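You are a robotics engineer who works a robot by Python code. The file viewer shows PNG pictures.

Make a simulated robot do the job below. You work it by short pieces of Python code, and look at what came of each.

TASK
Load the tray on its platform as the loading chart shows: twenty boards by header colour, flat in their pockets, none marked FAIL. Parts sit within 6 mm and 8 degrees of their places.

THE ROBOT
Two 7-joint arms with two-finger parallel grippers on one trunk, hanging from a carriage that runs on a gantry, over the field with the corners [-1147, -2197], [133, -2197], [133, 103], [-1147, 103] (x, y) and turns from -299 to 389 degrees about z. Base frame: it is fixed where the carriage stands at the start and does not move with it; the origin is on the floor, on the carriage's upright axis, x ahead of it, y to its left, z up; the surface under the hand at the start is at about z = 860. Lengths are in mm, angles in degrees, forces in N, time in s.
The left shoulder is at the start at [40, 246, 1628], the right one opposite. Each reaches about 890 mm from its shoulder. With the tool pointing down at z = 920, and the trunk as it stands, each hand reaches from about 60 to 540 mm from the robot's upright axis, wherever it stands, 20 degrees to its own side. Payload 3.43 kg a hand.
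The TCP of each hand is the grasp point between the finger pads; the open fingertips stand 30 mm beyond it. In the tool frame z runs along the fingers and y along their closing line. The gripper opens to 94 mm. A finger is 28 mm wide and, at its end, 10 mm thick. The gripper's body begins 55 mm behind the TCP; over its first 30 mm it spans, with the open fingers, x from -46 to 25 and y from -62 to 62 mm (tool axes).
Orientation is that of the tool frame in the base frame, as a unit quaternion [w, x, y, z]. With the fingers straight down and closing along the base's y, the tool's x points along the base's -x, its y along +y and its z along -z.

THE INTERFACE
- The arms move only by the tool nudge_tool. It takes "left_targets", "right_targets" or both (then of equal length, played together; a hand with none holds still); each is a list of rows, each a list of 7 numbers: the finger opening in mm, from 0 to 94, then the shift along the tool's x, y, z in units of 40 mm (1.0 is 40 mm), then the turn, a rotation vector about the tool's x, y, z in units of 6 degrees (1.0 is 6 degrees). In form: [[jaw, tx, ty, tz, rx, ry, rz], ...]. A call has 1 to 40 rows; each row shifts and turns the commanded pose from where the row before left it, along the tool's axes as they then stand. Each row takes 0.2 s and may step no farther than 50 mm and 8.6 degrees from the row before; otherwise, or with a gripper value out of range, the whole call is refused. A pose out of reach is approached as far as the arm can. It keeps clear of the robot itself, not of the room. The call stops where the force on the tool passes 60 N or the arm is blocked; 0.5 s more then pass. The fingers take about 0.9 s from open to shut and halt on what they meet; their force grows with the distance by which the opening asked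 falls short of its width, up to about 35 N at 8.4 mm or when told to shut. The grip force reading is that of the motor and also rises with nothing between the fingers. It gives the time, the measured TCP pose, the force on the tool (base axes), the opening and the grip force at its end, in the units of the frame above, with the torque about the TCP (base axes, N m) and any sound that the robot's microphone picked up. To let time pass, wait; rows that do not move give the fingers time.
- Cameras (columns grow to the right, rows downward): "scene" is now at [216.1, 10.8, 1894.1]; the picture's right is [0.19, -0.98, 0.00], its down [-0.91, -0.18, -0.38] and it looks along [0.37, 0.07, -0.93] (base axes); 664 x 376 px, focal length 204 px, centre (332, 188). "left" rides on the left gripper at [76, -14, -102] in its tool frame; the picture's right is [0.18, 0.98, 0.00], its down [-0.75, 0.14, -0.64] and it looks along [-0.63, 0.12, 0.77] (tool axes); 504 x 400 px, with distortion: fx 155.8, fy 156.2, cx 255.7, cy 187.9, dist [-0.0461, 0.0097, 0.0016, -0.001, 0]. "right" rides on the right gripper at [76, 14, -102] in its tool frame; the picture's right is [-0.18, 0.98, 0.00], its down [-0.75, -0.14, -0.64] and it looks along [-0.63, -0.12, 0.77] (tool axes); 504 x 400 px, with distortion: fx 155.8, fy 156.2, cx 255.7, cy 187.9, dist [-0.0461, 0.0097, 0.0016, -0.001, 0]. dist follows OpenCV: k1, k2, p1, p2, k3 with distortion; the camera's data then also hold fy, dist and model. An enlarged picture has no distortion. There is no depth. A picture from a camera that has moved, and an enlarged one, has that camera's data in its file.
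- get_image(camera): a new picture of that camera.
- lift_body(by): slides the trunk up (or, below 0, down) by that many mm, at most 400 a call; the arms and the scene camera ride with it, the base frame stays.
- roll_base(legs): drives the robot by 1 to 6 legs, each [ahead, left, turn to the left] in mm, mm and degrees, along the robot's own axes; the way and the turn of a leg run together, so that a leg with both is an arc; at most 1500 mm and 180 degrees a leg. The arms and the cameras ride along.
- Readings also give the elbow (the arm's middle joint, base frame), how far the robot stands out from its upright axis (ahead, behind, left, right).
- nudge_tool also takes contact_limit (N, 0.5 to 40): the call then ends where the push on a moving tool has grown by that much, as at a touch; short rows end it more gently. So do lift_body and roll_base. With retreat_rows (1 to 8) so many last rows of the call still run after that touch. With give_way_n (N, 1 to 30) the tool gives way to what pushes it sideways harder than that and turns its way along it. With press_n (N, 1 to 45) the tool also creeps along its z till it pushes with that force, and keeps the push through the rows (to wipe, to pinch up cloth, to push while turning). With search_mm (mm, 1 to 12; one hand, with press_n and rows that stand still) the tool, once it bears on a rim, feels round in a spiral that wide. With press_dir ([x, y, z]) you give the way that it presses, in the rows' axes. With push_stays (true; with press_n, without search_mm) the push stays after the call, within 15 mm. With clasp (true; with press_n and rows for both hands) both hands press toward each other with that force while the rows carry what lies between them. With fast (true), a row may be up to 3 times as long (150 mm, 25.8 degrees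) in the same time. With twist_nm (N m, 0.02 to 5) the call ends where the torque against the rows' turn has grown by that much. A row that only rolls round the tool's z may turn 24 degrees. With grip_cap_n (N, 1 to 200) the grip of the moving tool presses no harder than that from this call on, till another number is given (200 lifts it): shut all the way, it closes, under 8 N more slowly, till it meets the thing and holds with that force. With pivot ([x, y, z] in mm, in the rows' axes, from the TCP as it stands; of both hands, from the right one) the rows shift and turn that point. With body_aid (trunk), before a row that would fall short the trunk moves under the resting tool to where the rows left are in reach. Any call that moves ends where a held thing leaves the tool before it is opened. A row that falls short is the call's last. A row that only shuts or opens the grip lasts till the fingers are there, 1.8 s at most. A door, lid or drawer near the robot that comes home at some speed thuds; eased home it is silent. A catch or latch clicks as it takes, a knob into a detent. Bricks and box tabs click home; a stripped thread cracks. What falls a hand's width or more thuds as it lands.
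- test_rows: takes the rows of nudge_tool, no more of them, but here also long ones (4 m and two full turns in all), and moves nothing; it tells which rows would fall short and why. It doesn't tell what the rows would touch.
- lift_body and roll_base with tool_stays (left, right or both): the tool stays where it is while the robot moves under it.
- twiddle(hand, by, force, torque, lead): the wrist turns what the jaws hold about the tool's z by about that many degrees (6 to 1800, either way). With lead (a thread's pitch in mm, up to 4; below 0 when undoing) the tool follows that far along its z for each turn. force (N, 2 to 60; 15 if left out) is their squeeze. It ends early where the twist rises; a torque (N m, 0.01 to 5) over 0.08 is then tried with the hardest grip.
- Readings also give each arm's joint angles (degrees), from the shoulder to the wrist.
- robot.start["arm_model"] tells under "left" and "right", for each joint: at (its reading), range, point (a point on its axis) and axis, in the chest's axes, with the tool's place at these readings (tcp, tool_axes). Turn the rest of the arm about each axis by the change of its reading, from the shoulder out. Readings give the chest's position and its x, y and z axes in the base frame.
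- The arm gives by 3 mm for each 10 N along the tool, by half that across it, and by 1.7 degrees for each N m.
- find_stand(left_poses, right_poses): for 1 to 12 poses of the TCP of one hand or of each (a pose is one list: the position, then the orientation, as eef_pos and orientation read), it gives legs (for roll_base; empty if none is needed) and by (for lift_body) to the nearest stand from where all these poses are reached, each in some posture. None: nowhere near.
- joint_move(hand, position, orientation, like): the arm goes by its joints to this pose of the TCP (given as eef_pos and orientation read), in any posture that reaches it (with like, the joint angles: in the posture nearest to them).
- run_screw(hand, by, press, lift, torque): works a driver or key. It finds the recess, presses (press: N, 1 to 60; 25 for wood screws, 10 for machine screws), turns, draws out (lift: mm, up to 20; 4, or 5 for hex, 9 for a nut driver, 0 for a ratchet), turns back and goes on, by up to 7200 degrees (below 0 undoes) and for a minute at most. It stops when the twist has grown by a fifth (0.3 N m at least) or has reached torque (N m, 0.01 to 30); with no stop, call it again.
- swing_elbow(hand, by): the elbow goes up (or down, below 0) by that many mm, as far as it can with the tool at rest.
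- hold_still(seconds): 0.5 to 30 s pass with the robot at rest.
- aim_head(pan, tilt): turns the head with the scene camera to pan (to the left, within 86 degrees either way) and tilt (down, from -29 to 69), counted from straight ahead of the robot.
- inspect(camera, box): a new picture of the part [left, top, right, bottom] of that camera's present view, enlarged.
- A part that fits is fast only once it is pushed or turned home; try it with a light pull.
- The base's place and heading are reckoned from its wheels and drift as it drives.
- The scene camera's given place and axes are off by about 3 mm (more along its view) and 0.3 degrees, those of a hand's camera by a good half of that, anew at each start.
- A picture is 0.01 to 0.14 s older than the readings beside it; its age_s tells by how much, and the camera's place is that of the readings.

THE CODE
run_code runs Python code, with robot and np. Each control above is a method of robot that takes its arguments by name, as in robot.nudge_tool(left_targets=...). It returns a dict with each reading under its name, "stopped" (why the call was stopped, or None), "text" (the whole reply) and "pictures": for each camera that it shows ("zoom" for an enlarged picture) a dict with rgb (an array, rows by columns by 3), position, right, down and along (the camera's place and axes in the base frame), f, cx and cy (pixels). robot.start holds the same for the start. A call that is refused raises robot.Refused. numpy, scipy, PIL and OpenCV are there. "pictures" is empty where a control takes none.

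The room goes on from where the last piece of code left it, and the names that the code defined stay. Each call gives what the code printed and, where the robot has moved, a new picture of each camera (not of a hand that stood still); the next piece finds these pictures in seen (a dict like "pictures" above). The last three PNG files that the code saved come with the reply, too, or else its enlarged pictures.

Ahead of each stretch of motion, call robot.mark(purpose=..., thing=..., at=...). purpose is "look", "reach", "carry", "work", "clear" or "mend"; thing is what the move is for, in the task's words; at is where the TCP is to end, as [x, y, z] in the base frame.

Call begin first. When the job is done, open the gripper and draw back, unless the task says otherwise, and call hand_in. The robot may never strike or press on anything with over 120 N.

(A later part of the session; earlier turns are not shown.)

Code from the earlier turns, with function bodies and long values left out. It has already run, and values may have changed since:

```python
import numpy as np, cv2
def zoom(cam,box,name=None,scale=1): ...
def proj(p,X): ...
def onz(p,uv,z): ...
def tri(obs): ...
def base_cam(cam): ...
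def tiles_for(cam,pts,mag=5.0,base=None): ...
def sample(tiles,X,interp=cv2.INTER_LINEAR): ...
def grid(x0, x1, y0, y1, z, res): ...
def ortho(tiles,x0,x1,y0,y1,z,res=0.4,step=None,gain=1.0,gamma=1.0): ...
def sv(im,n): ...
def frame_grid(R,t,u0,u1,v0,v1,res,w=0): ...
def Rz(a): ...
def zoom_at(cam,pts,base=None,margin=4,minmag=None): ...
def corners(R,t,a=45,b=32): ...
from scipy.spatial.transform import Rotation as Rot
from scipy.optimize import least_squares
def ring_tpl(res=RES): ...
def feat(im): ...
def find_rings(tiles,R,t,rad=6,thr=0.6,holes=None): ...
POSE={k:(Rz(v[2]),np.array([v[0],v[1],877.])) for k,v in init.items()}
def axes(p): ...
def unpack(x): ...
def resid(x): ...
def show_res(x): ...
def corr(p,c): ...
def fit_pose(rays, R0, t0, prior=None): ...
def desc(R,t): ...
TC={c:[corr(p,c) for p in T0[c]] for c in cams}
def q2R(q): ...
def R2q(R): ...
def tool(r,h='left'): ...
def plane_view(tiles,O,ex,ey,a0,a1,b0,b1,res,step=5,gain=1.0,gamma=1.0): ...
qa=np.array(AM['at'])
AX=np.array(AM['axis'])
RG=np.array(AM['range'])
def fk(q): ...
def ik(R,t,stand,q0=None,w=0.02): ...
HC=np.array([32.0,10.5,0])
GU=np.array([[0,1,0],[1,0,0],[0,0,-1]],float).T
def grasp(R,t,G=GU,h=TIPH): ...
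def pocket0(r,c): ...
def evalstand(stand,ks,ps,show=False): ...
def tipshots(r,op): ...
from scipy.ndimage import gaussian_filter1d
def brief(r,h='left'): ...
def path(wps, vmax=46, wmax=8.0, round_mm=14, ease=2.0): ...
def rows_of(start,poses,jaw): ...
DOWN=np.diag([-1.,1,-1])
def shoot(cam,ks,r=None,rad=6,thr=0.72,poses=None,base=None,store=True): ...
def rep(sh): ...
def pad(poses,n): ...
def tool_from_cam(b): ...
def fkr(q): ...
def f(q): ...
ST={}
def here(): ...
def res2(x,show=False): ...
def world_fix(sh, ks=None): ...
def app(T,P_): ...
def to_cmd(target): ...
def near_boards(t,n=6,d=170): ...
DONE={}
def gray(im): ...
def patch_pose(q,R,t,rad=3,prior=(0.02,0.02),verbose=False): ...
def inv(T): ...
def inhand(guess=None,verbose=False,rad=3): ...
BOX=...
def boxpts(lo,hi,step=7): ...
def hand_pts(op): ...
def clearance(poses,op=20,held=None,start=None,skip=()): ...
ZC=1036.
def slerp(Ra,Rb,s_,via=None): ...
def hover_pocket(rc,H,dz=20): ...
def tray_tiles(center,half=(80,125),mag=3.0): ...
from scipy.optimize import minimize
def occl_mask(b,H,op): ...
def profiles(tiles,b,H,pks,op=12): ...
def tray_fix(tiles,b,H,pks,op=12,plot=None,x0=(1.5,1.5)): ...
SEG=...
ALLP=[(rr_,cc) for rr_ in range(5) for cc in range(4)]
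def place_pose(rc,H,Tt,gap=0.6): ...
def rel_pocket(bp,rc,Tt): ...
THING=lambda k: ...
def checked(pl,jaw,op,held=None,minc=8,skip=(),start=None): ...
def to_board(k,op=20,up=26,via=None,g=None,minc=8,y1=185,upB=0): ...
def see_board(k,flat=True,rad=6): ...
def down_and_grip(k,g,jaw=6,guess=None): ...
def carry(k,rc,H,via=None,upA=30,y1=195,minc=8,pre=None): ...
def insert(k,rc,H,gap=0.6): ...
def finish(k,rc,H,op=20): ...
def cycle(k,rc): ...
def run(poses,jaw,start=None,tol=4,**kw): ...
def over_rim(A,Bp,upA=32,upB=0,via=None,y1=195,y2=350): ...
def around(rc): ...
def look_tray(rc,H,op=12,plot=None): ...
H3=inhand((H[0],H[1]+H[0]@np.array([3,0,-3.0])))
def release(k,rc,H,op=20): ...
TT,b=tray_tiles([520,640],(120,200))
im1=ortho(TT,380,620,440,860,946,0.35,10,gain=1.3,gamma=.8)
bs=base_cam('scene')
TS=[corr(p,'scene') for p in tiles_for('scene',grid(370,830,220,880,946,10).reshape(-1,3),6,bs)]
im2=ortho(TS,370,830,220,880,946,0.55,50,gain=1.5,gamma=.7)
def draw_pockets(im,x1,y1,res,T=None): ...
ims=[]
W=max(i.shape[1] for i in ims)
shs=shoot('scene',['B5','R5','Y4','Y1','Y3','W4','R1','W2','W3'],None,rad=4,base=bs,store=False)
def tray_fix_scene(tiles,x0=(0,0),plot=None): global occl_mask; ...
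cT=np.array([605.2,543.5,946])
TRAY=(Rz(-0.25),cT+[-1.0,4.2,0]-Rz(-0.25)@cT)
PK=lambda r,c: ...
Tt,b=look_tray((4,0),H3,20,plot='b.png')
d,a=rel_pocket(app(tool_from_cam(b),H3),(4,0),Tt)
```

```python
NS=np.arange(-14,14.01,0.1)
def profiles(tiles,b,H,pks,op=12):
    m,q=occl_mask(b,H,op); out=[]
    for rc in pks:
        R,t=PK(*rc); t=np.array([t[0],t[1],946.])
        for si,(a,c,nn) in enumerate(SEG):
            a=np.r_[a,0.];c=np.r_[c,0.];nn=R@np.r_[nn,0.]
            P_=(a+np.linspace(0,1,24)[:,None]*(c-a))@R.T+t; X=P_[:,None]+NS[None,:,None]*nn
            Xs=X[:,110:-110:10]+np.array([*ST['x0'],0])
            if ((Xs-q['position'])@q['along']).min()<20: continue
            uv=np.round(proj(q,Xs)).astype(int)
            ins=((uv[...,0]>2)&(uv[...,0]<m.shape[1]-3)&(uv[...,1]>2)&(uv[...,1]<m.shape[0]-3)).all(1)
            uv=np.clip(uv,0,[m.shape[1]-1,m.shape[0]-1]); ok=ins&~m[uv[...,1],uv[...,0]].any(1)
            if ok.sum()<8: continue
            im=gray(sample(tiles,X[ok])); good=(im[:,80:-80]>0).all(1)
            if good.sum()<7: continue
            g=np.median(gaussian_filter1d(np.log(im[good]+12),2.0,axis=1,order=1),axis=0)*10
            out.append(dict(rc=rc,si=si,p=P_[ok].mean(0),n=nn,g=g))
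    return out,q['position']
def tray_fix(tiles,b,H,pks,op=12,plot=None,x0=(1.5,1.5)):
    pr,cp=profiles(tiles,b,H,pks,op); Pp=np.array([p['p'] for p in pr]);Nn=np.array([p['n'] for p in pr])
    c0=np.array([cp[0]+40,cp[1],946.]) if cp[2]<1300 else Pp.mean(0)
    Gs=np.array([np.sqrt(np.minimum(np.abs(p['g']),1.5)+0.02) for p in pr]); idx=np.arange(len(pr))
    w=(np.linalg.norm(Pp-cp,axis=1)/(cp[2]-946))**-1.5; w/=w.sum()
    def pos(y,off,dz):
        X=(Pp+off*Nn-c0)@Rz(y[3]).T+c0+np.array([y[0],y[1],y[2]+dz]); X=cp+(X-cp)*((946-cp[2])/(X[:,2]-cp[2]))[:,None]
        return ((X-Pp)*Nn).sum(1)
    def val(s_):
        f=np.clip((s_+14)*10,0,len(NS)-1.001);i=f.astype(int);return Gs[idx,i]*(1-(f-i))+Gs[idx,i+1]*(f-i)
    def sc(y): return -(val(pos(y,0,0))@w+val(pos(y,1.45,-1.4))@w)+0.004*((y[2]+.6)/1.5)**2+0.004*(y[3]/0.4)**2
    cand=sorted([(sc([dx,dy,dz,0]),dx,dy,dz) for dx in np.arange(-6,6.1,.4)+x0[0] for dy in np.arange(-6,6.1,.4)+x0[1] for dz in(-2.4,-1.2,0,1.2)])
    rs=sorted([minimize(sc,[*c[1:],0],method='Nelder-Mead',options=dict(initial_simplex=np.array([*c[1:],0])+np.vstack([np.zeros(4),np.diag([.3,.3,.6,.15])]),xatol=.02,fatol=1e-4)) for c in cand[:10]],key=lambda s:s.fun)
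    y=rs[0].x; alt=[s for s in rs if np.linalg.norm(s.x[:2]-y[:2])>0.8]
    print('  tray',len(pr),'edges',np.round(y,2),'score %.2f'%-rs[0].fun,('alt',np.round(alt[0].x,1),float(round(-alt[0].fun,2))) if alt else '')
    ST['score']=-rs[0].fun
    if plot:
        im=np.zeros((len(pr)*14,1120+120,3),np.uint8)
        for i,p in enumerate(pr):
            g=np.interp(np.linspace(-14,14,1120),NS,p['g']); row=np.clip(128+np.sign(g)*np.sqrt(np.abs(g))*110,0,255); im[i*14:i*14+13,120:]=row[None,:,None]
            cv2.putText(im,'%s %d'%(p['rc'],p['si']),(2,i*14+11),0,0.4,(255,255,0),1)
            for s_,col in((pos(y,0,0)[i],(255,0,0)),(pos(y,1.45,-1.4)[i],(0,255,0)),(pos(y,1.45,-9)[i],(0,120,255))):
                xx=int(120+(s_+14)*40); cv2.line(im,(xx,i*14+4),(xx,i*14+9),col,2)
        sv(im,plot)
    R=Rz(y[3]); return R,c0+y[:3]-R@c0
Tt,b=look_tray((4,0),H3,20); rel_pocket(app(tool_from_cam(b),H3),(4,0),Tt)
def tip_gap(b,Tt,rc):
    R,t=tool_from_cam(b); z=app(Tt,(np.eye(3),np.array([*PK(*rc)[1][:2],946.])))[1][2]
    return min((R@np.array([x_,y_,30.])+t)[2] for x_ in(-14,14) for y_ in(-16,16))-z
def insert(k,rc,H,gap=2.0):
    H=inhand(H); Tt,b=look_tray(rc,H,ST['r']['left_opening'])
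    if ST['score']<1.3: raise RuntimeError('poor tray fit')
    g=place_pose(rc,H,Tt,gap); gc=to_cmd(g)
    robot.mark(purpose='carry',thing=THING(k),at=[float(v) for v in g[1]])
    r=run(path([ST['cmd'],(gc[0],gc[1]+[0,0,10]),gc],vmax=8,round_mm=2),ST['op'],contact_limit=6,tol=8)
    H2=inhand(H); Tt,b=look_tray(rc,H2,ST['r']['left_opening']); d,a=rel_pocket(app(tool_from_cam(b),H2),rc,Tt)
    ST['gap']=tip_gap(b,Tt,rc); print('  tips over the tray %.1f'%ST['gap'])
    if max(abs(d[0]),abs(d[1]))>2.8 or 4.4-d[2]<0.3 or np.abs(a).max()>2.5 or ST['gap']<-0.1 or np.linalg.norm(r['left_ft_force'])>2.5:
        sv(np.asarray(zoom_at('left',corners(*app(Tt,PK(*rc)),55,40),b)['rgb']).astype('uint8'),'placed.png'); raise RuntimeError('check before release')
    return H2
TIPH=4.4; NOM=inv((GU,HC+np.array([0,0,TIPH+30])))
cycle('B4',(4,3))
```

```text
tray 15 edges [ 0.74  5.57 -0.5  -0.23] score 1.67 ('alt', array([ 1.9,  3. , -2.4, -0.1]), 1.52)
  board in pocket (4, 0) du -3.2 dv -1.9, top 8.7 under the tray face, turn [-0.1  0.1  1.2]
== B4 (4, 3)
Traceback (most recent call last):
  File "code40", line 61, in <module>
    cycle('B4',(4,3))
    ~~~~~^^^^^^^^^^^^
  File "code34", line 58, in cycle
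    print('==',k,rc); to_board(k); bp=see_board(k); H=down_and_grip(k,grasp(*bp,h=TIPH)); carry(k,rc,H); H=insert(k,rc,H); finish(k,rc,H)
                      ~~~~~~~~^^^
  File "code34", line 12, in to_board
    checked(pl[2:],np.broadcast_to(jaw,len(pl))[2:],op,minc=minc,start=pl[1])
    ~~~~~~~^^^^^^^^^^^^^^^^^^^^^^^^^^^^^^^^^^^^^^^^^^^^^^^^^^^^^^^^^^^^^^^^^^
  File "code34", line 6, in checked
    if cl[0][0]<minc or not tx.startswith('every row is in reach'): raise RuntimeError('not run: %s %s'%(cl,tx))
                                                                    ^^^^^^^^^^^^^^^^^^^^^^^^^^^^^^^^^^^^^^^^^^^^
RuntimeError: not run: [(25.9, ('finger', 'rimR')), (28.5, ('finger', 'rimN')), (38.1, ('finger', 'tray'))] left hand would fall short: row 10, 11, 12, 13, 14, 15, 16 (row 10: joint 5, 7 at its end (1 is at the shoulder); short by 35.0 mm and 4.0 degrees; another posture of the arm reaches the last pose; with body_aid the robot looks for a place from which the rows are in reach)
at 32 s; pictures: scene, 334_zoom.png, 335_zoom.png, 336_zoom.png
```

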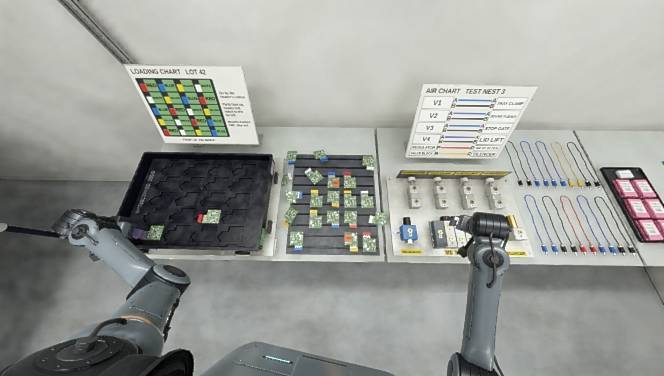

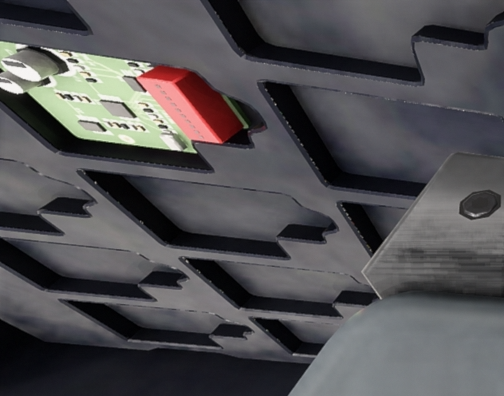

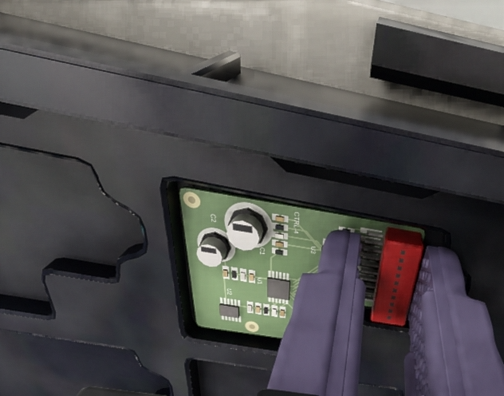

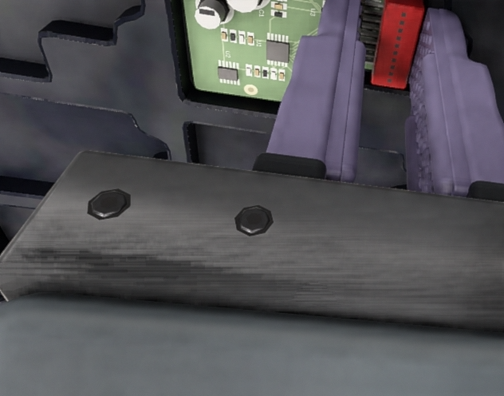

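```python
def tray_fix(tiles,b,H,pks,op=12,plot=None,x0=(1.5,1.5)):
    pr,cp=profiles(tiles,b,H,pks,op); Pp=np.array([p['p'] for p in pr]);Nn=np.array([p['n'] for p in pr])
    c0=np.array([cp[0]+40,cp[1],946.]) if cp[2]<1300 else Pp.mean(0)
    G=np.array([p['g'] for p in pr]); sq=lambda a:np.sqrt(np.clip(a,0,1.5)+0.02)
    far=((cp-Pp)*Nn).sum(1)/(cp[2]-946); isfar=far>0.12
    Go=sq(np.maximum(-G,0.4*G)); Gi=np.where(isfar[:,None],sq(np.maximum(-G,0.1*G)),sq(np.maximum(G,-0.4*G))); Gf=sq(G)
    wf=isfar*np.array([0. if p['rc'] in [d[0] for d in DONE.values()] else 1. for p in pr])
    idx=np.arange(len(pr)); w=(np.linalg.norm(Pp-cp,axis=1)/(cp[2]-946))**-1.5; w/=w.sum()
    def pos(y,off,dz):
        X=(Pp+off*Nn-c0)@Rz(y[3]).T+c0+np.array([y[0],y[1],y[2]+dz]); X=cp+(X-cp)*((946-cp[2])/(X[:,2]-cp[2]))[:,None]
        return ((X-Pp)*Nn).sum(1)
    def val(Gs,s_):
        f=np.clip((s_+14)*10,0,len(NS)-1.001);i=f.astype(int);return Gs[idx,i]*(1-(f-i))+Gs[idx,i+1]*(f-i)
    def sc(y): return -(val(Go,pos(y,0,0))@w+val(Gi,pos(y,1.45,-1.4))@w+0.7*val(Gf,pos(y,1.45,-9))@(w*wf))+0.012*((y[2]+.7)/1.0)**2+0.006*(y[3]/0.3)**2
    cand=sorted([(sc([dx,dy,dz,0]),dx,dy,dz) for dx in np.arange(-6,6.1,.4)+x0[0] for dy in np.arange(-6,6.1,.4)+x0[1] for dz in(-2.4,-1.2,0,1.2)])
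    rs=sorted([minimize(sc,[*c[1:],0],method='Nelder-Mead',options=dict(initial_simplex=np.array([*c[1:],0])+np.vstack([np.zeros(4),np.diag([.3,.3,.6,.15])]),xatol=.02,fatol=1e-4)) for c in cand[:10]],key=lambda s:s.fun)
    y=rs[0].x; alt=[s for s in rs if np.linalg.norm(s.x[:2]-y[:2])>0.8]
    print('  tray',len(pr),'edges',np.round(y,2),'score %.2f'%-rs[0].fun,('alt',np.round(alt[0].x,1),float(round(-alt[0].fun,2))) if alt else '')
    ST['score']=-rs[0].fun
    if plot:
        im=np.zeros((len(pr)*14,1120+120,3),np.uint8)
        for i,p in enumerate(pr):
            g=np.interp(np.linspace(-14,14,1120),NS,p['g']); row=np.clip(128+np.sign(g)*np.sqrt(np.abs(g))*110,0,255); im[i*14:i*14+13,120:]=row[None,:,None]
            cv2.putText(im,'%s %d'%(p['rc'],p['si']),(2,i*14+11),0,0.4,(255,255,0),1)
            for s_,col in((pos(y,0,0)[i],(255,0,0)),(pos(y,1.45,-1.4)[i],(0,255,0)),(pos(y,1.45,-9)[i],(0,120,255))):
                xx=int(120+(s_+14)*40); cv2.line(im,(xx,i*14+4),(xx,i*14+9),col,2)
        sv(im,plot)
    R=Rz(y[3]); return R,c0+y[:3]-R@c0
Tt,b=look_tray((4,0),H3,20,plot='b.png'); rel_pocket(app(tool_from_cam(b),H3),(4,0),Tt)
def checked(pl,jaw,op,held=None,minc=8,skip=(),first=0):
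    cl=clearance(pl[first:],op,held,None if first else ST['cmd'],skip=skip); tx=robot.test_rows(left_targets=rows_of(ST['cmd'],pl,jaw))['text']
    if cl[0][0]<minc or not tx.startswith('every row is in reach'): raise RuntimeError('not run: %s %s'%(cl,tx))
    return cl
def plan_to(k,up=26,via=None,g=None,y1=185,upB=0):
    g=g or grasp(*POSE[k],h=TIPH); hv=(g[0],g[1]-g[0][:,2]*up)
    return path(over_rim(hv,ST['cmd'],upA=upB,upB=24,via=via,y1=y1)[::-1],round_mm=16),g
def to_board(k,op=20,minc=8,**kw):
    pl,g=plan_to(k,**kw); jaw=np.interp(np.arange(len(pl)),[2,5],[ST['op'],op])
    checked(pl,jaw,op,minc=minc,first=1)
    robot.mark(purpose='reach',thing=THING(k),at=[float(v) for v in g[1]])
    r=run(pl,jaw,tol=7); ST['op']=op; return r
for k in('B4','B5','Y4','R2','Y2','R5'):
    pl,g=plan_to(k); print(k,len(pl),robot.test_rows(left_targets=rows_of(ST['cmd'],pl,20))['text'])
```

```text
tray 15 edges [ 0.76  5.51 -0.5  -0.22] score 1.67 ('alt', array([ 0.8,  8.6, -0.4, -0.3]), 1.5)
  board in pocket (4, 0) du -3.2 dv -1.9, top 8.7 under the tray face, turn [-0.1  0.1  1.1]
B4 20 left hand would fall short: row 13, 14, 15, 16, 17, 18, 19, 20 (row 13: joint 2, 3 at its end (1 is at the shoulder); short by 42.0 mm and 5.0 degrees; another posture of the arm reaches the last pose; with body_aid the robot looks for a place from which the rows are in reach)
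B5 17 left hand would fall short: row 12, 13, 14, 15, 16, 17 (row 12: joint 2, 3 at its end (1 is at the shoulder); short by 22.0 mm and 3.0 degrees; another posture of the arm reaches the last pose; with body_aid the robot looks for a place from which the rows are in reach)
Y4 18 every row is in reach
R2 22 left hand would fall short: row 13, 14, 15, 16, 17, 18, 19, 20, 21, 22 (row 13: joint 2, 3 at its end (1 is at the shoulder); short by 30.0 mm and 3.0 degrees; another posture of the arm reaches the last pose; with body_aid the robot looks for a place from which the rows are in reach)
Y2 20 left hand would fall short: row 13, 14, 15, 16, 17, 18, 19, 20 (row 13: joint 2, 3 at its end (1 is at the shoulder); short by 21.0 mm and 2.0 degrees; another posture of the arm reaches the last pose; with body_aid the robot looks for a place from which the rows are in reach)
R5 23 every row is in reach
at 32 s; pictures: scene, b.png
```

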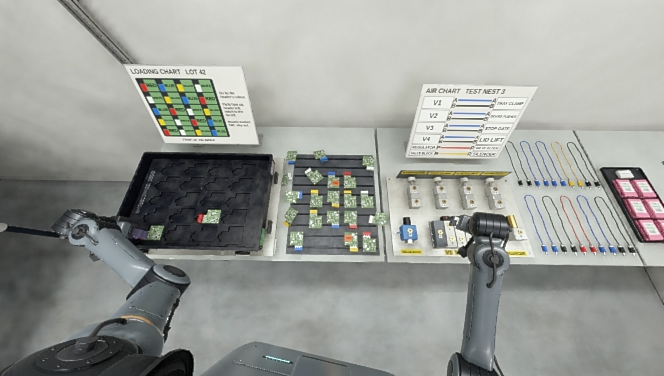

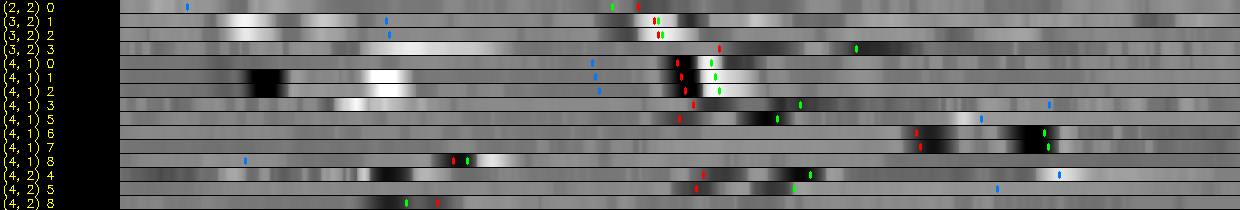

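```python
def yaw_of(R): return np.degrees(np.arctan2(-R[1,0],-R[0,0]))
def over_rim(A,Bp,upA=32,upB=0,via=None,y1=195,turn=(0,1),bow=0):
    # A on the rack side, Bp in the tray; the turn runs over the part 'turn' of the way from A
    a=A[1]+[0,0,upA]; b=Bp[1]+[0,0,upB]
    def at(y):
        s_=np.clip((y-a[1])/(b[1]-a[1]),0,1); return np.array([a[0]+s_*(b[0]-a[0]),a[1]+s_*(b[1]-a[1]),ZC])
    P_=np.array([a,at(y1),at(b[1]-45),b]); d=np.r_[0,np.cumsum(np.linalg.norm(np.diff(P_,axis=0),axis=1))]; d/=d[-1]
    ss=np.unique(np.round(np.r_[d,np.linspace(0,1,13),turn],4)); out=[]
    for s_ in ss:
        p=np.array([np.interp(s_,d,P_[:,i]) for i in range(3)]); f=(p[1]-a[1])/(b[1]-a[1]); p[0]+=bow*4*f*(1-f)
        out.append((slerp(A[0],Bp[0],float(np.clip((s_-turn[0])/(turn[1]-turn[0]),0,1)),via),p))
    return ([A] if upA else [])+out+([Bp] if upB else [])
def plan_to(k,up=26,g=None,y1=185,upB=0,**kw):
    g=g or grasp(*POSE[k],h=TIPH); hv=(g[0],g[1]-g[0][:,2]*up)
    return path(over_rim(hv,ST['cmd'],upA=upB,upB=24,y1=y1,**kw)[::-1],round_mm=16),g
for k in('B4',):
  for turn in((0,1),(0,.5),(.5,1),(0,.3)):
    for bow in(0,60,120):
        pl,g=plan_to(k,turn=turn,bow=bow); print(k,turn,bow,len(pl),robot.test_rows(left_targets=rows_of(ST['cmd'],pl,20))['text'][:170])
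```

```text
B4 (0, 1) 0 20 left hand would fall short: row 13, 14, 15, 16, 17, 18, 19, 20 (row 13: joint 2, 3 at its end (1 is at the shoulder); short by 42.0 mm and 5.0 degrees; another posture of
B4 (0, 1) 60 20 left hand would fall short: row 13, 14, 15, 16, 17, 18, 19, 20 (row 13: joint 2, 3 at its end (1 is at the shoulder); short by 22.0 mm and 2.0 degrees; another posture of
B4 (0, 1) 120 21 left hand would fall short: row 12, 13, 14, 15, 16, 17, 18, 19, 20, 21 (row 12: joint 5, 7 at its end (1 is at the shoulder); short by 23.0 mm and 3.0 degrees; another po
B4 (0, 0.5) 0 23 left hand would fall short: row 14, 15, 16, 17, 18, 19, 20, 21, 22, 23 (row 14: joint 5, 7 at its end (1 is at the shoulder); short by 24.0 mm and 5.0 degrees; another po
B4 (0, 0.5) 60 23 left hand would fall short: row 14, 15, 16, 17, 18, 19, 20, 21, 22, 23 (row 14: joint 5, 7 at its end (1 is at the shoulder); short by 7.0 mm and 2.0 degrees; another pos
B4 (0, 0.5) 120 23 left hand would fall short: row 15, 16, 17, 18, 19, 20, 21, 22, 23 (row 15: joint 5, 7 at its end (1 is at the shoulder); short by 17.0 mm and 4.0 degrees; another postur
B4 (0.5, 1) 0 22 left hand would fall short: row 15, 16, 17, 18, 19, 20, 21, 22 (row 15: joint 2, 3 at its end (1 is at the shoulder); short by 35.0 mm and 0.0 degrees; another posture of
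B4 (0.5, 1) 60 22 left hand would fall short: row 15, 16, 17, 18, 19, 20, 21, 22 (row 15: joint 2, 3 at its end (1 is at the shoulder); short by 18.0 mm and 0.0 degrees; another posture of
B4 (0.5, 1) 120 23 left hand would fall short: row 11, 12, 13, 14, 15, 16, 17, 18, 19, 20, 21 (row 11: joint 5, 7 at its end (1 is at the shoulder); short by 31.0 mm and 7.0 degrees; anothe
B4 (0, 0.3) 0 26 left hand would fall short: row 15, 16, 17, 18, 19, 20, 21, 22, 23, 24, 25, 26 (row 15: joint 5, 7 at its end (1 is at the shoulder); short by 3.0 mm and 1.0 degrees; ano
B4 (0, 0.3) 60 26 left hand would fall short: row 16, 17, 18, 19, 20, 21, 22, 23, 24, 25, 26 (row 16: joint 5, 7 at its end (1 is at the shoulder); short by 6.0 mm and 3.0 degrees; another
B4 (0, 0.3) 120 26 left hand would fall short: row 17, 18, 19, 20, 21, 22, 23, 24, 25, 26 (row 17: joint 5, 7 at its end (1 is at the shoulder); short by 8.0 mm and 3.0 degrees; another pos
at 32 s; pictures: scene
```

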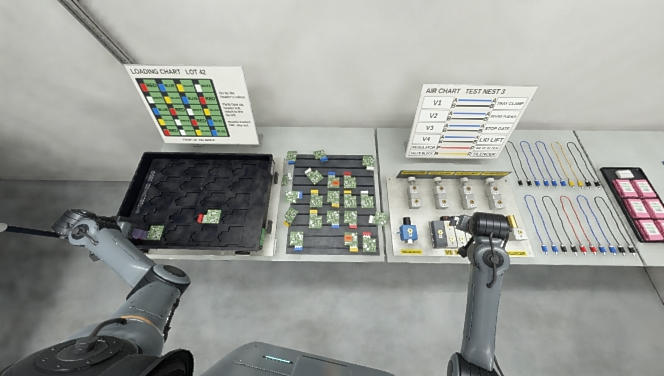

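```python
def stand_now():
    r=ST['r']; c=r['chest position']; h=r['robot x, y, heading']; return (h[0],h[1],h[2],c[2])
def jac(q):
    R,t,pts=fk(q); J=np.zeros((6,7)); Rr=np.eye(3)
    for i in range(7):
        a=Rr@(AX[i]/np.linalg.norm(AX[i])); J[:3,i]=np.cross(a,t-pts[i])/1000; J[3:,i]=a
        Rr=Rr@Rot.from_rotvec(AX[i]/np.linalg.norm(AX[i])*np.radians(q[i]-qa[i])).as_matrix()
    return J,R,t
def sim(pl,q,stand,start=None,W=np.ones(7),sub=4):
    bx,by,th,cz=stand; Rb=Rz(th); q=np.array(q,float); out=[]; prev=start or ST['cmd']
    for P_ in pl:
        for s_ in (np.arange(sub)+1)/sub:
            R=Rb.T@slerp(prev[0],P_[0],s_); t=Rb.T@(prev[1]+s_*(P_[1]-prev[1])-np.array([bx,by,cz]))
            for it in range(3):
                J,A,b_=jac(q); e=np.r_[(t-b_)/1000,Rot.from_matrix(R@A.T).as_rotvec()]; Jw=J*W
                q=q+np.degrees(W*(Jw.T@np.linalg.solve(Jw@Jw.T+1e-6*np.eye(6),e)))
        out.append(q.copy()); prev=P_
    return np.array(out)
st=stand_now(); q0=ST['r']['left_joint angles']
for k,kw in(('B4',{}),('B4',dict(turn=(0,.3))),('Y4',{})):
    pl,g=plan_to(k,**kw); Q=sim(pl,q0,st); print(k,kw)
    for i in range(0,len(pl),2): print('  ',i+1,np.round(pl[i][1]),round(yaw_of(pl[i][0])),np.round(Q[i]))
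```

```text
B4 {}
   1 [454. 736. 987.] 1 [  9.  24.  69.  68.   6. -93. -66.]
   3 [ 458.  680. 1035.] 8 [   5.   16.   64.   87.   11. -104.  -58.]
   5 [ 465.  591. 1036.] 19 [  -1.    7.   54.  101.   18. -108.  -43.]
   7 [ 472.  501. 1036.] 29 [  -8.    2.   41.  112.   23. -109.  -25.]
   9 [ 478.  412. 1036.] 39 [ -15.    2.   26.  119.   27. -108.   -1.]
   11 [ 485.  323. 1036.] 49 [ -18.    6.    8.  123.   29. -108.   25.]
   13 [ 492.  234. 1036.] 59 [ -14.   12.  -10.  122.   30. -108.   53.]
   15 [ 498.  148. 1017.] 69 [  -7.   12.  -25.  116.   31. -106.   76.]
   17 [504.  68. 978.] 80 [  -0.    7.  -35.  102.   34. -100.   91.]
   19 [510.  -2. 943.] 89 [  5.  -2. -39.  88.  38. -93. 100.]
B4 {'turn': (0, 0.3)}
   1 [454. 736. 987.] 0 [  9.  24.  69.  68.   6. -93. -67.]
   3 [ 458.  680. 1035.] 0 [   6.   16.   65.   87.    7. -104.  -64.]
   5 [ 465.  591. 1036.] 0 [   1.    6.   58.  101.   10. -107.  -57.]
   7 [ 471.  502. 1036.] 0 [  -5.   -1.   47.  112.   11. -108.  -47.]
   9 [ 478.  413. 1036.] 0 [ -12.   -4.   33.  120.   11. -108.  -33.]
   11 [ 485.  324. 1036.] 0 [ -16.   -3.   17.  123.   10. -107.  -16.]
   13 [ 492.  235. 1036.] 0 [ -16.    2.    0.  123.    9. -107.    2.]
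   15 [ 497.  171. 1028.] 12 [ -12.    6.  -12.  119.   11. -106.   24.]
   17 [ 499.  134. 1011.] 28 [  -9.    7.  -20.  114.   16. -104.   43.]
   19 [502.  98. 992.] 43 [  -5.    7.  -27.  109.   22. -101.   60.]
   21 [505.  61. 974.] 59 [ -1.   6. -34. 102.  28. -99.  75.]
   23 [508.  24. 956.] 74 [  3.   2. -38.  94.  35. -96.  88.]
   25 [510.  -8. 940.] 88 [  5.  -3. -40.  86.  40. -92.  97.]
Y4 {}
   1 [454. 736. 987.] 0 [  9.  24.  69.  68.   5. -93. -67.]
   3 [ 465.  679. 1035.] -9 [   7.   16.   66.   86.    3. -104.  -69.]
   5 [ 481.  588. 1036.] -21 [   4.    6.   59.  100.    1. -107.  -70.]
   7 [ 498.  498. 1036.] -32 [  -0.   -2.   49.  109.   -2. -108.  -69.]
   9 [ 515.  408. 1036.] -44 [  -4.   -6.   37.  115.   -6. -108.  -66.]
   11 [ 531.  318. 1036.] -56 [  -7.   -6.   23.  117.  -10. -108.  -60.]
   13 [ 548.  228. 1036.] -67 [  -5.   -5.    9.  114.  -13. -108.  -54.]
   15 [ 562.  149. 1001.] -79 [  -2.   -4.   -2.  104.  -16. -103.  -51.]
   17 [573.  92. 946.] -89 [  3.  -2. -11.  90. -18. -93. -50.]
at 32 s; pictures: none, as the robot has not moved
```

```python
def T(pl,jaw=20):
    tx=robot.test_rows(left_targets=rows_of(ST['cmd'],pl,jaw))['text'].split('\n')[0]
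    if tx.startswith('every'): return 'OK'
    import re; m=re.search(r'\(row (\d+): ([^;]*);([^;]*)',tx); i=int(m.group(1))-1
    return 'row %d at %s yaw %d: %s%s'%(i+1,np.round(pl[i][1]),yaw_of(pl[i][0]),m.group(2)[:28],m.group(3))
def W(x,y,z,yaw,tilt=0): return (Rot.from_rotvec([0,np.radians(-tilt),0]).as_matrix()@Rz(yaw)@DOWN,np.array([x,y,z],float))
c0=ST['cmd']
for nm,w in {
 'const z1036':[W(456,720,1036,0),W(500,0,1036,0)],
 'const z1015':[W(456,720,1015,0),W(500,0,1015,0)],
 'const z990':[W(456,720,990,0),W(500,0,990,0)],
 'tilt 10':[W(456,720,1036,0),W(470,550,1036,0,10),W(500,0,1036,0,10)],
 'tilt 10, 90':[W(456,720,1036,0),W(470,550,1036,20,10),W(495,200,1036,65,10),W(510,-12,940,90,0)],
 'tilt 18, 90':[W(456,720,1036,0),W(470,550,1036,20,18),W(495,200,1036,65,18),W(510,-12,940,90,0)],
 'z1020, 90':[W(456,720,1020,0),W(495,220,1020,65,0),W(510,-12,940,90,0)],
 }.items():
    pl=path([c0]+w,round_mm=16); print(nm,len(pl),T(pl))
```

```text
const z1036 19 row 17 at [ 497.   46. 1036.] yaw 0: joint 5, 7 at its end (1 is  short by 46.0 mm and 1.0 degrees
const z1015 19 row 19 at [ 500.    0. 1015.] yaw 0: joint 5, 7 at its end (1 is  short by 12.0 mm and 0.0 degrees
const z990 19 OK
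tilt 10 19 OK
tilt 10, 90 20 OK
tilt 18, 90 20 OK
z1020, 90 20 row 11 at [ 487.  325. 1020.] yaw 51: joint 5, 7 at its end (1 is  short by 34.0 mm and 4.0 degrees
at 32 s; pictures: scene
```

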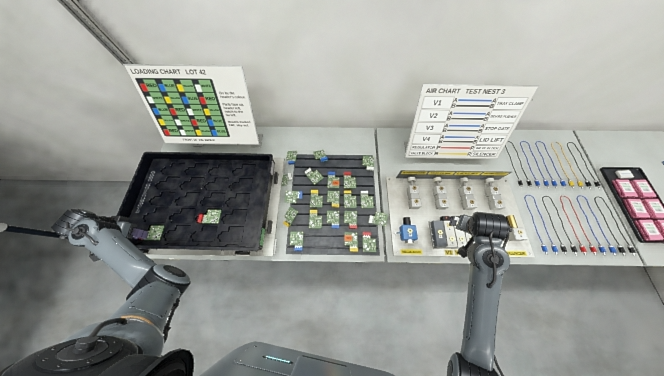

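```python
def shoulder():
    bx,by,th,cz=stand_now(); return np.array([bx,by,cz])+Rz(th)@np.array([40,246,0])
def over_rim(A,Bp,upA=32,upB=0,via=None,y1=195,turn=(0,1),bow=0,tilt=11,zc=None):
    a=A[1]+[0,0,upA]; b=Bp[1]+[0,0,upB]; S=shoulder(); zc=zc or ZC
    def at(y):
        s_=np.clip((y-a[1])/(b[1]-a[1]),0,1); return np.array([a[0]+s_*(b[0]-a[0]),a[1]+s_*(b[1]-a[1]),zc])
    P_=np.array([a,at(y1),at(b[1]-45),b]); d=np.r_[0,np.cumsum(np.linalg.norm(np.diff(P_,axis=0),axis=1))]; d/=d[-1]
    ss=np.unique(np.round(np.r_[d,np.linspace(0,1,13),turn],4)); out=[]
    for s_ in ss:
        p=np.array([np.interp(s_,d,P_[:,i]) for i in range(3)]); f=(p[1]-a[1])/(b[1]-a[1]); p[0]+=bow*4*f*(1-f)
        tl=tilt*np.interp(s_,[0,d[1],min(d[2],max(d[1]+.01,np.interp(430,P_[:,1],d))),1],[0,1,1,0]); u=(p-S)*[1,1,0];u/=np.linalg.norm(u)
        Rt_=Rot.from_rotvec(np.cross(u,[0,0,1])*np.radians(tl)).as_matrix()
        out.append((Rt_@slerp(A[0],Bp[0],float(np.clip((s_-turn[0])/(turn[1]-turn[0]),0,1)),via),p))
    return ([A] if upA else [])+out+([Bp] if upB else [])
def first_ok(cands,jaw,op,held=None,minc=9,skip=(),first=0):
    why=[]
    for mk in cands:
        pl=mk(); cl=clearance(pl[first:],op,held,None if first else ST['cmd'],skip=skip)
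        if cl[0][0]<minc: why.append(cl[0]); continue
        Q=sim(pl,ST['r']['left_joint angles'],stand_now(),sub=1)
        if Q[:-2,5].min()<min(-102,Q[-1,5]-1,Q[0,5]-1) and mk is not cands[-1]: why.append('J6 %.0f'%Q[:,5].min()); continue
        tx=T(pl,jaw(len(pl)) if callable(jaw) else jaw)
        if tx=='OK': return pl
        why.append(tx)
    raise RuntimeError('no way: %s'%why)
OPTS=[dict(tilt=t_,zc=z_) for t_ in(0,7,11,15,19) for z_ in(1034,1042)]
def to_board(k,op=20,minc=9,g=None,opts=None,**kw):
    g=g or grasp(*POSE[k],h=TIPH); jaw=lambda n:np.interp(np.arange(n),[2,5],[ST['op'],op])
    pl=first_ok([lambda o=o:plan_to(k,g=g,**{**o,**kw})[0] for o in opts or OPTS[::2]],jaw,op,minc=minc,first=1)
    robot.mark(purpose='reach',thing=THING(k),at=[float(v) for v in g[1]])
    r=run(pl,jaw(len(pl)),tol=7); ST['op']=op; return r
def carry(k,rc,H,upA=30,minc=11,pre=None,opts=None,**kw):
    hv=hover_pocket(rc,H,19); A=ST['cmd']
    def mk(o): return path(([A]+pre[:-1] if pre else [])+over_rim(pre[-1] if pre else A,hv,upA=0 if pre else upA,**{**o,**kw}),round_mm=8 if pre else 16)
    pl=first_ok([lambda o=o:mk(o) for o in opts or OPTS],ST['op'],12,H,minc=minc,skip=[('board','bench')])
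    robot.mark(purpose='carry',thing=THING(k),at=[float(v) for v in hv[1]-[0,0,18]])
    return run(pl,ST['op'],tol=7)
def occl_mask(b,H,op):
    T_=tool_from_cam(b); q=corr(b,'left'); m=np.zeros(b['rgb'].shape[:2],np.uint8); o=op/2
    sets=[boxpts(lo,hi,10) for lo,hi in [([-16,o-1,-55],[16,o+18,31]),([-16,-o-18,-55],[16,-o+1,31]),([-46,-70,-110],[27,70,-45])]]
    if H is not None and app(T_,H)[1][2]>948: sets.append(boxpts([-39,-27,-2],[39,27,2],10)@H[0].T+H[1])
    for S in sets:
        X=S@T_[0].T+T_[1]; X=X[(X-q['position'])@q['along']>12]
        uv=proj(q,X); cv2.fillConvexPoly(m,cv2.convexHull(np.clip(uv,-900,1500).astype(np.int32)),1)
    m[215:]=1
    return m,q
cycle('B4',(4,3))
```

```text
== B4 (4, 3)
t=36.7 n=20 at [507.8 -13.1 936. ] err [-2.6 -0.8 -1.7] [ 0.   0.  -0.3] open 19.5 grip 0.1 F [0.4, 0.3, -0.4] q [6, -4, -41, 83, 53, -91, 88] elb [251, 208, 1152]  
  seen B4 t [545.2  -2.5 875.9] yaw 179.8 pitch(header down) 0.1 roll -0.1 shift [ 2.8 -0.7 -1.4]
t=39.1 n=5 at [515.9 -12.4 910.3] err [ 0.1 -0.3 -1.6] [-0.1  0.1 -0.7] open 19.5 grip 0.0 F [-0.1, 0.5, -0.2] q [5, -8, -35, 77, 49, -84, 86] elb [244, 187, 1157]  
  tool in board [29.53 11.07 33.93] turn [ 0.16 -0.06 -0.35]
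t=39.9 n=1 at [515.7 -13.1 910.1] err [-0.  -1.1 -1.8] [ 0.   0.  -0.4] open 11.2 grip 19.3 F [0.2, 0.3, -0.2] q [5, -8, -35, 77, 49, -84, 86] elb [244, 187, 1157]  
  tool in board [31.98 11.02 33.92] turn [ 0.15 -0.01 -0.02]
t=43.2 n=15 at [454.9 422.  994.2] err [ 2.2 -0.4 -0.3] [ 0.1  0.1 -0.4] open 11.2 grip 19.3 F [0.7, 0.2, 0.3] q [-16, -1, 27, 115, 31, -102, -49] elb [134, 281, 1148]  
  tool in board [31.96 11.13 33.97] turn [ 0.11 -0.03 -0.  ]
  tray 20 edges [ 1.78  1.42  0.33 -0.07] score 1.75 ('alt', array([ 1.7,  0.5,  0.6, -0.1]), 1.62)
t=44.6 n=5 at [453.8 423.3 976. ] err [ 1.7 -0.8 -2.7] [ 0.2  0.3 -0.6] open 11.2 grip 19.4 F [-0.6, 0.9, 1.0] q [-15, -3, 29, 112, 31, -99, -50] elb [138, 273, 1149]  
  tool in board [31.96 11.15 34.05] turn [ 0.13 -0.06  0.01]
  tray 17 edges [ 0.74  2.29 -1.34 -0.04] score 1.69 ('alt', array([ 0.4,  1.2, -0.4, -0. ]), 1.66)
  board in pocket (4, 3) du -1.3 dv -0.3, top 2.8 under the tray face, turn [ 0.2 -0.1 -0.3]
  tips over the tray 1.3
t=45.4 n=1 at [453.3 424.1 976.2] err [ 1.2  0.  -2.5] [ 0.2  0.3 -0.1] open 20.1 grip 0.1 F [0.5, -0.2, -0.3] q [-15, -3, 29, 112, 31, -99, -50] elb [134, 273, 1149]  
  tool in board [31.94 11.13 39.19] turn [ 0.52 -0.12  0.21]
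  tray 18 edges [-0.19  3.04 -1.19 -0.15] score 1.79 ('alt', array([-0.7,  3.7,  0. , -0.1]), 1.67)
  board in pocket (4, 3) du -1.2 dv -1.2, top 7.8 under the tray face, turn [-0.2  0.   0.2]
at 45 s; pictures: scene, left, placed_B4.png
```

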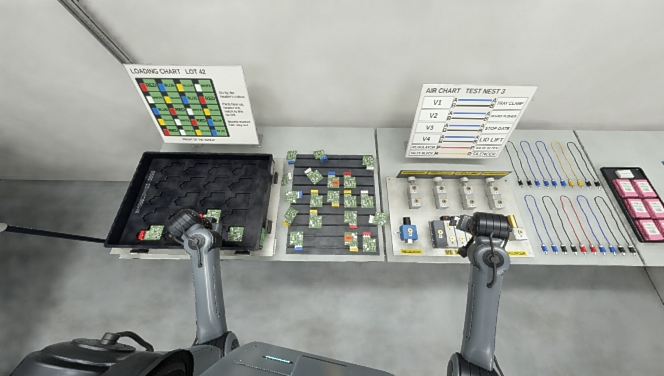

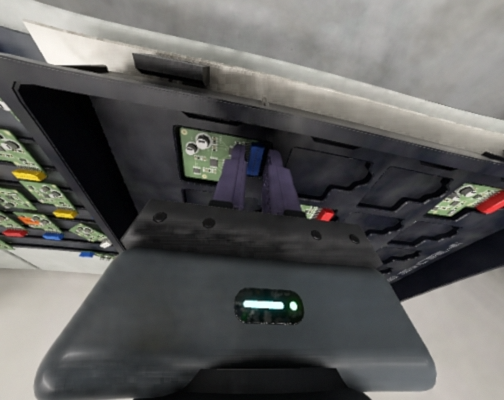

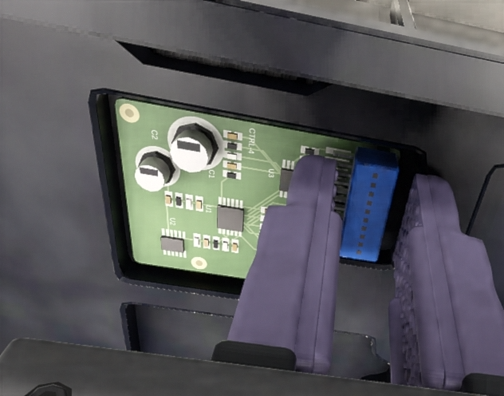

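```python
BIAS=[np.array([-2.1,-.6,.2]),np.array([-2.5,-1.,-.8]),np.array([-2.9,-.8,-.7])]
def pick(k,flat=True,jaw=6):
    bp=see_board(k,flat); g=grasp(*bp,h=TIPH); gm=grasp(*POSE[k],h=TIPH)
    eh=(ST['at'][1]-(g[1]-gm[1]))-ST['cmd'][1]      # true (model frame) minus command, at the hover
    eb=np.mean(BIAS[-3:],0) if BIAS else eh; adj=0.55*(eb-eh) if np.abs(eb-eh).max()<4 else np.zeros(3)
    print('  hover offset',np.round(eh,1),'usual',np.round(eb,1))
    H=down_and_grip(k,(g[0],g[1]-adj),jaw); 
    BIAS.append(app(POSE[k],inv(ST['Hb']))[1]-ST['cmd'][1]); return H
def down_and_grip(k,g,jaw=6,guess=None):
    gc=to_cmd(g); ax=-gc[0][:,2]
    robot.mark(purpose='reach',thing=THING(k),at=[float(v) for v in g[1]])
    r=run(path([ST['cmd'],(gc[0],gc[1]+ax*13),gc],vmax=9,round_mm=3),ST['op'],contact_limit=6,tol=7)
    if r['stopped']: raise RuntimeError('touch on the way down')
    Hb=inhand(guess,rad=4); ST['Hb']=Hb
    off=inv(Hb)[1]-inv(guess or NOM)[1]
    if np.abs(off[:2]).max()>3.5 or abs(off[2])>2: raise RuntimeError('off by %s'%off)
    r=run([ST['cmd']],jaw,tol=7); ST['op']=jaw
    if not (10<r['left_opening']<13 or 28<r['left_opening']<32): raise RuntimeError('odd grip')
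    return inhand(Hb,rad=4)
def cycle(k,rc):
    print('==',k,rc); to_board(k); H=pick(k); ST['H']=H; carry(k,rc,H); H=insert(k,rc,H); ST['H']=H; finish(k,rc,H)
cycle('Y4',(4,2))
cycle('B5',(3,3))
```

```text
== Y4 (4, 2)
t=48.7 n=14 at [571.1  81.1 935.3] err [-3.3 -2.6 -2.4] [-0.1  0.2 -0.4] open 20.1 grip 0.0 F [-0.6, 0.1, -0.2] q [3, -1, -15, 88, -1, -91, -64] elb [248, 240, 1146]  
  seen Y4 t [543.7  73.9 875.9] yaw -0.8 pitch(header down) -0.0 roll -0.0 shift [ 1.4  0.3 -1.3]
  hover offset [-4.7 -2.8 -1.1] usual [-2.5 -0.8 -0.4]
t=50.3 n=5 at [576.7  85.4 910.3] err [-1.3 -0.  -2.1] [ 0.1 -0.1 -0.6] open 20.1 grip 0.0 F [0.6, 0.1, 0.5] q [4, 0, -16, 83, -1, -87, -63] elb [252, 246, 1145]  
  tool in board [31.98 11.1  33.46] turn [ 0.31 -0.26 -0.24]
t=51.7 n=1 at [574.4  84.  909.8] err [-3.5 -1.4 -2.5] [ 0.1 -0.1 -0.6] open 10.8 grip 20.2 F [0.0, -0.1, -0.5] q [4, 0, -16, 83, -1, -87, -63] elb [252, 246, 1145]  
  tool in board [31.84 11.24 33.28] turn [ 0.27 -0.27  0.27]
t=55.2 n=15 at [454.6 526.2 992. ] err [ 1.7 -1.3 -1.9] [ 0.2 -0.1 -0.3] open 10.8 grip 21.0 F [-0.2, -0.5, -0.1] q [-7, 0, 45, 105, 26, -101, -61] elb [182, 294, 1143]  
  tool in board [31.86 11.25 33.36] turn [ 0.31 -0.26  0.16]
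  tray 19 edges [ 1.3   3.46 -0.63 -0.23] score 1.70 ('alt', array([ 1.1,  4.3, -0.1, -0.2]), 1.59)
t=56.8 n=5 at [454.5 531.7 977. ] err [ 2.  -0.5 -2.5] [-0.1  0.2 -0.2] open 10.8 grip 21.0 F [0.5, 0.2, 0.3] q [-5, 0, 47, 102, 26, -100, -63] elb [192, 294, 1140]  
  tool in board [31.85 11.25 33.42] turn [ 0.32 -0.29  0.12]
  tray 17 edges [ 1.39  3.37 -1.58 -0.05] score 1.95 ('alt', array([ 0.9,  2.2, -0.4, -0. ]), 1.69)
  board in pocket (4, 2) du 0.6 dv -0.1, top 0.7 under the tray face, turn [ 0.3  0.4 -0. ]
  tips over the tray 2.4
t=57.5 n=1 at [454.5 531.7 976.9] err [ 2.  -0.5 -2.6] [-0.1  0.2 -0.2] open 20.0 grip 0.1 F [-1.1, -0.7, 0.6] q [-5, 0, 47, 102, 26, -100, -63] elb [192, 294, 1140]  
  tool in board [31.85 11.02 40.2 ] turn [ 0.74 -0.06  0.13]
  tray 19 edges [ 1.44  3.38 -1.7  -0.06] score 1.95 ('alt', array([ 1.2,  7. , -1.1, -0.1]), 1.74)
  board in pocket (4, 2) du 0.7 dv -0.1, top 7.5 under the tray face, turn [-0.2  0.1 -0. ]
== B5 (3, 3)
t=60.6 n=17 at [ 429.9  273.3 1030.6] err [ 12.8 135.2  92.9] [  6.6 -17.5 -38.5] open 20.0 grip 0.1 F [0.6, 1.0, 0.2] q [-28, -9, -2, 133, 76, -77, -18] elb [60, 232, 1174]  ["left hand out of reach, approached as far as the arm can: row 10 (row 10: the arm would meet the robot's body; short by 11.0 mm and 3.0 degrees)", "left joints allow a turn about the tool's z of: [140.0, 0.0]"]
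Traceback (most recent call last):
  File "code46", line 21, in cycle
    print('==',k,rc); to_board(k); H=pick(k); ST['H']=H; carry(k,rc,H); H=insert(k,rc,H); ST['H']=H; finish(k,rc,H)
                      ~~~~~~~~^^^
  File "code45", line 31, in to_board
    r=run(pl,jaw(len(pl)),tol=7); ST['op']=op; return r
  File "code34", line 64, in run
    with contextlib.redirect_stdout(buf): r=_run(poses,jaw,start,tol,**kw)
                                            ~~~~^^^^^^^^^^^^^^^^^^^^^^^^^^
  File "code26", line 21, in run
    if not kw.get('contact_limit'): raise RuntimeError('move did not end as planned')
                                    ^^^^^^^^^^^^^^^^^^^^^^^^^^^^^^^^^^^^^^^^^^^^^^^^^
RuntimeError: move did not end as planned
at 61 s; pictures: scene, left, placed_Y4.png
```

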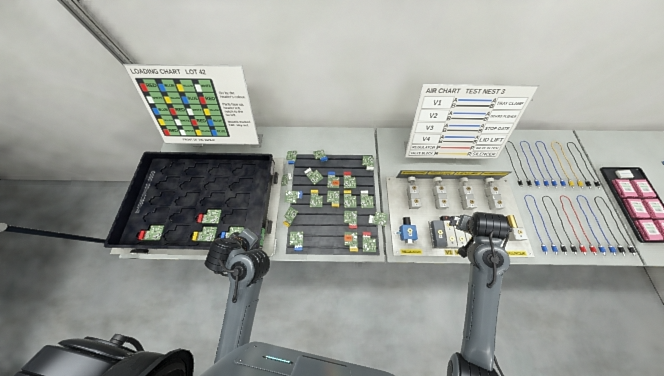

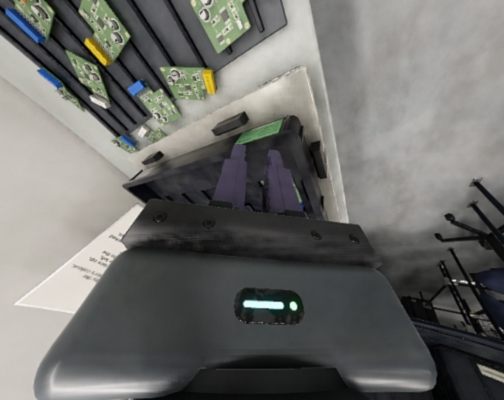

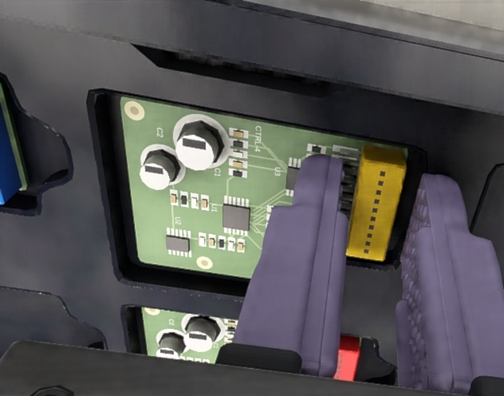

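```python
def ik2(P_,stand,j5=0,q0=None):
    bx,by,th,cz=stand; Rb=Rz(th); Rl=Rb.T@P_[0]; tl=Rb.T@(P_[1]-np.array([bx,by,cz]))
    S=tl-np.array([40,246,0]); az=np.degrees(np.arctan2(S[1],S[0]))
    yw=yaw_of(Rl); q0=np.array([0,0,az,100,j5,-95,yw-az-j5]) if q0 is None else np.array(q0,float)
    q0=np.clip(q0,RG[:,0]+1.1,RG[:,1]-1.1)
    def f(q):
        A,b_,_=fk(q); return np.r_[b_-tl,Rot.from_matrix(A@Rl.T).as_rotvec()*200,0.1*(q[4]-j5)]
    s=least_squares(f,q0,bounds=(RG[:,0]+1,RG[:,1]-1)); return s.x,np.linalg.norm(s.fun[:6])
def jpath(q0,q1,stand,n=12):
    bx,by,th,cz=stand; Rb=Rz(th); o=np.array([bx,by,cz]); out=[];el=[]
    for s_ in np.linspace(0,1,n):
        A,b_,pts=fk(np.array(q0)+s_*(np.array(q1)-np.array(q0))); out.append((Rb@A,Rb@b_+o)); el.append(pts[3])
    return out,np.array(el)
st=stand_now(); q0=np.array(ST['r']['left_joint angles']); g=grasp(*POSE['B5'],h=TIPH)
for up in(26,50,70):
  for j5 in(0,-15):
    q1,e=ik2((g[0],g[1]+[0,0,up]),st,j5); pl,el=jpath(q0,q1,st); print(up,j5,np.round(q1),round(e,2),clearance(pl,20),'elbow y',np.round(el[[0,4,8,-1],1]))
```

```text
26 0 [-23.   8. -19. 114.  -0. -90. 123.] 0.0 [(9.3, ('finger', 'rimR')), (17.0, ('finger', 'rimN')), (41.0, ('finger', 'tray'))] elbow y [189. 224. 259. 286.]
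26 -15 [-23.   7. -15. 113. -15. -90. 133.] 0.0 [(9.7, ('finger', 'rimR')), (17.0, ('finger', 'rimN')), (41.4, ('finger', 'tray'))] elbow y [189. 221. 253. 277.]
50 0 [-23.   9. -19. 118.   0. -93. 123.] 0.0 [(14.1, ('finger', 'rimR')), (17.0, ('finger', 'rimN')), (47.0, ('finger', 'tray'))] elbow y [189. 224. 260. 286.]
50 -15 [-24.   5. -14. 117. -15. -93. 132.] 0.0 [(14.0, ('finger', 'rimR')), (17.0, ('finger', 'rimN')), (46.9, ('finger', 'tray'))] elbow y [189. 219. 248. 270.]
70 0 [-23.   9. -19. 121.   0. -96. 123.] 0.0 [(16.1, ('finger', 'rimR')), (17.0, ('finger', 'rimN')), (50.1, ('finger', 'tray'))] elbow y [189. 224. 260. 286.]
70 -15 [-24.   4. -14. 121. -15. -97. 131.] 0.0 [(16.1, ('finger', 'rimR')), (17.0, ('finger', 'rimN')), (50.0, ('finger', 'tray'))] elbow y [189. 216. 244. 264.]
at 61 s; pictures: none, as the robot has not moved
```

```python
def jmove(P_,j5=0,op=20,minc=12,q0=None,held=None):
    st=stand_now(); q1,e=ik2(P_,st,j5,q0); pl,el=jpath(ST['r']['left_joint angles'],q1,st); cl=clearance(pl,op,held)
    if e>0.5 or cl[0][0]<minc: raise RuntimeError('joint way: %s %s'%(e,cl))
    r=robot.joint_move(hand='left',position=[float(v) for v in P_[1]],orientation=R2q(P_[0]),like=[float(v) for v in q1])
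    ST['r']=r; ST['cmd']=P_; ST['at']=here(); brief(r); print('  wanted q',np.round(q1),'err',np.round(ST['at'][1]-P_[1],1)); BIAS.clear(); return r
robot.mark(purpose='mend',thing='blue board',at=[float(v) for v in g[1]+[0,0,50]])
r=jmove((g[0],g[1]+[0,0,50]),-10)
bp=see_board('B5')
```

```text
t=64.0 left [416.5 138.6 962. ] ypr [91.94  0.09 -0.24] open 20.0 grip 0.0 F [0.0, -0.4, 0.1] q [-23.5, 7.2, -16.9, 118.0, -5.6, -93.2, 125.9] elbow [101.4, 315.3, 1160.1] stopped None
  wanted q [-23.   6. -16. 118. -10. -93. 129.] err [ 1.7 -0.2  0.1]
  seen B5 t [451.6 149.9 876.6] yaw -178.1 pitch(header down) 0.1 roll -0.1 shift [ 2.9  0.2 -0.7]
at 64 s; pictures: scene, left, 474_zoom.png
```

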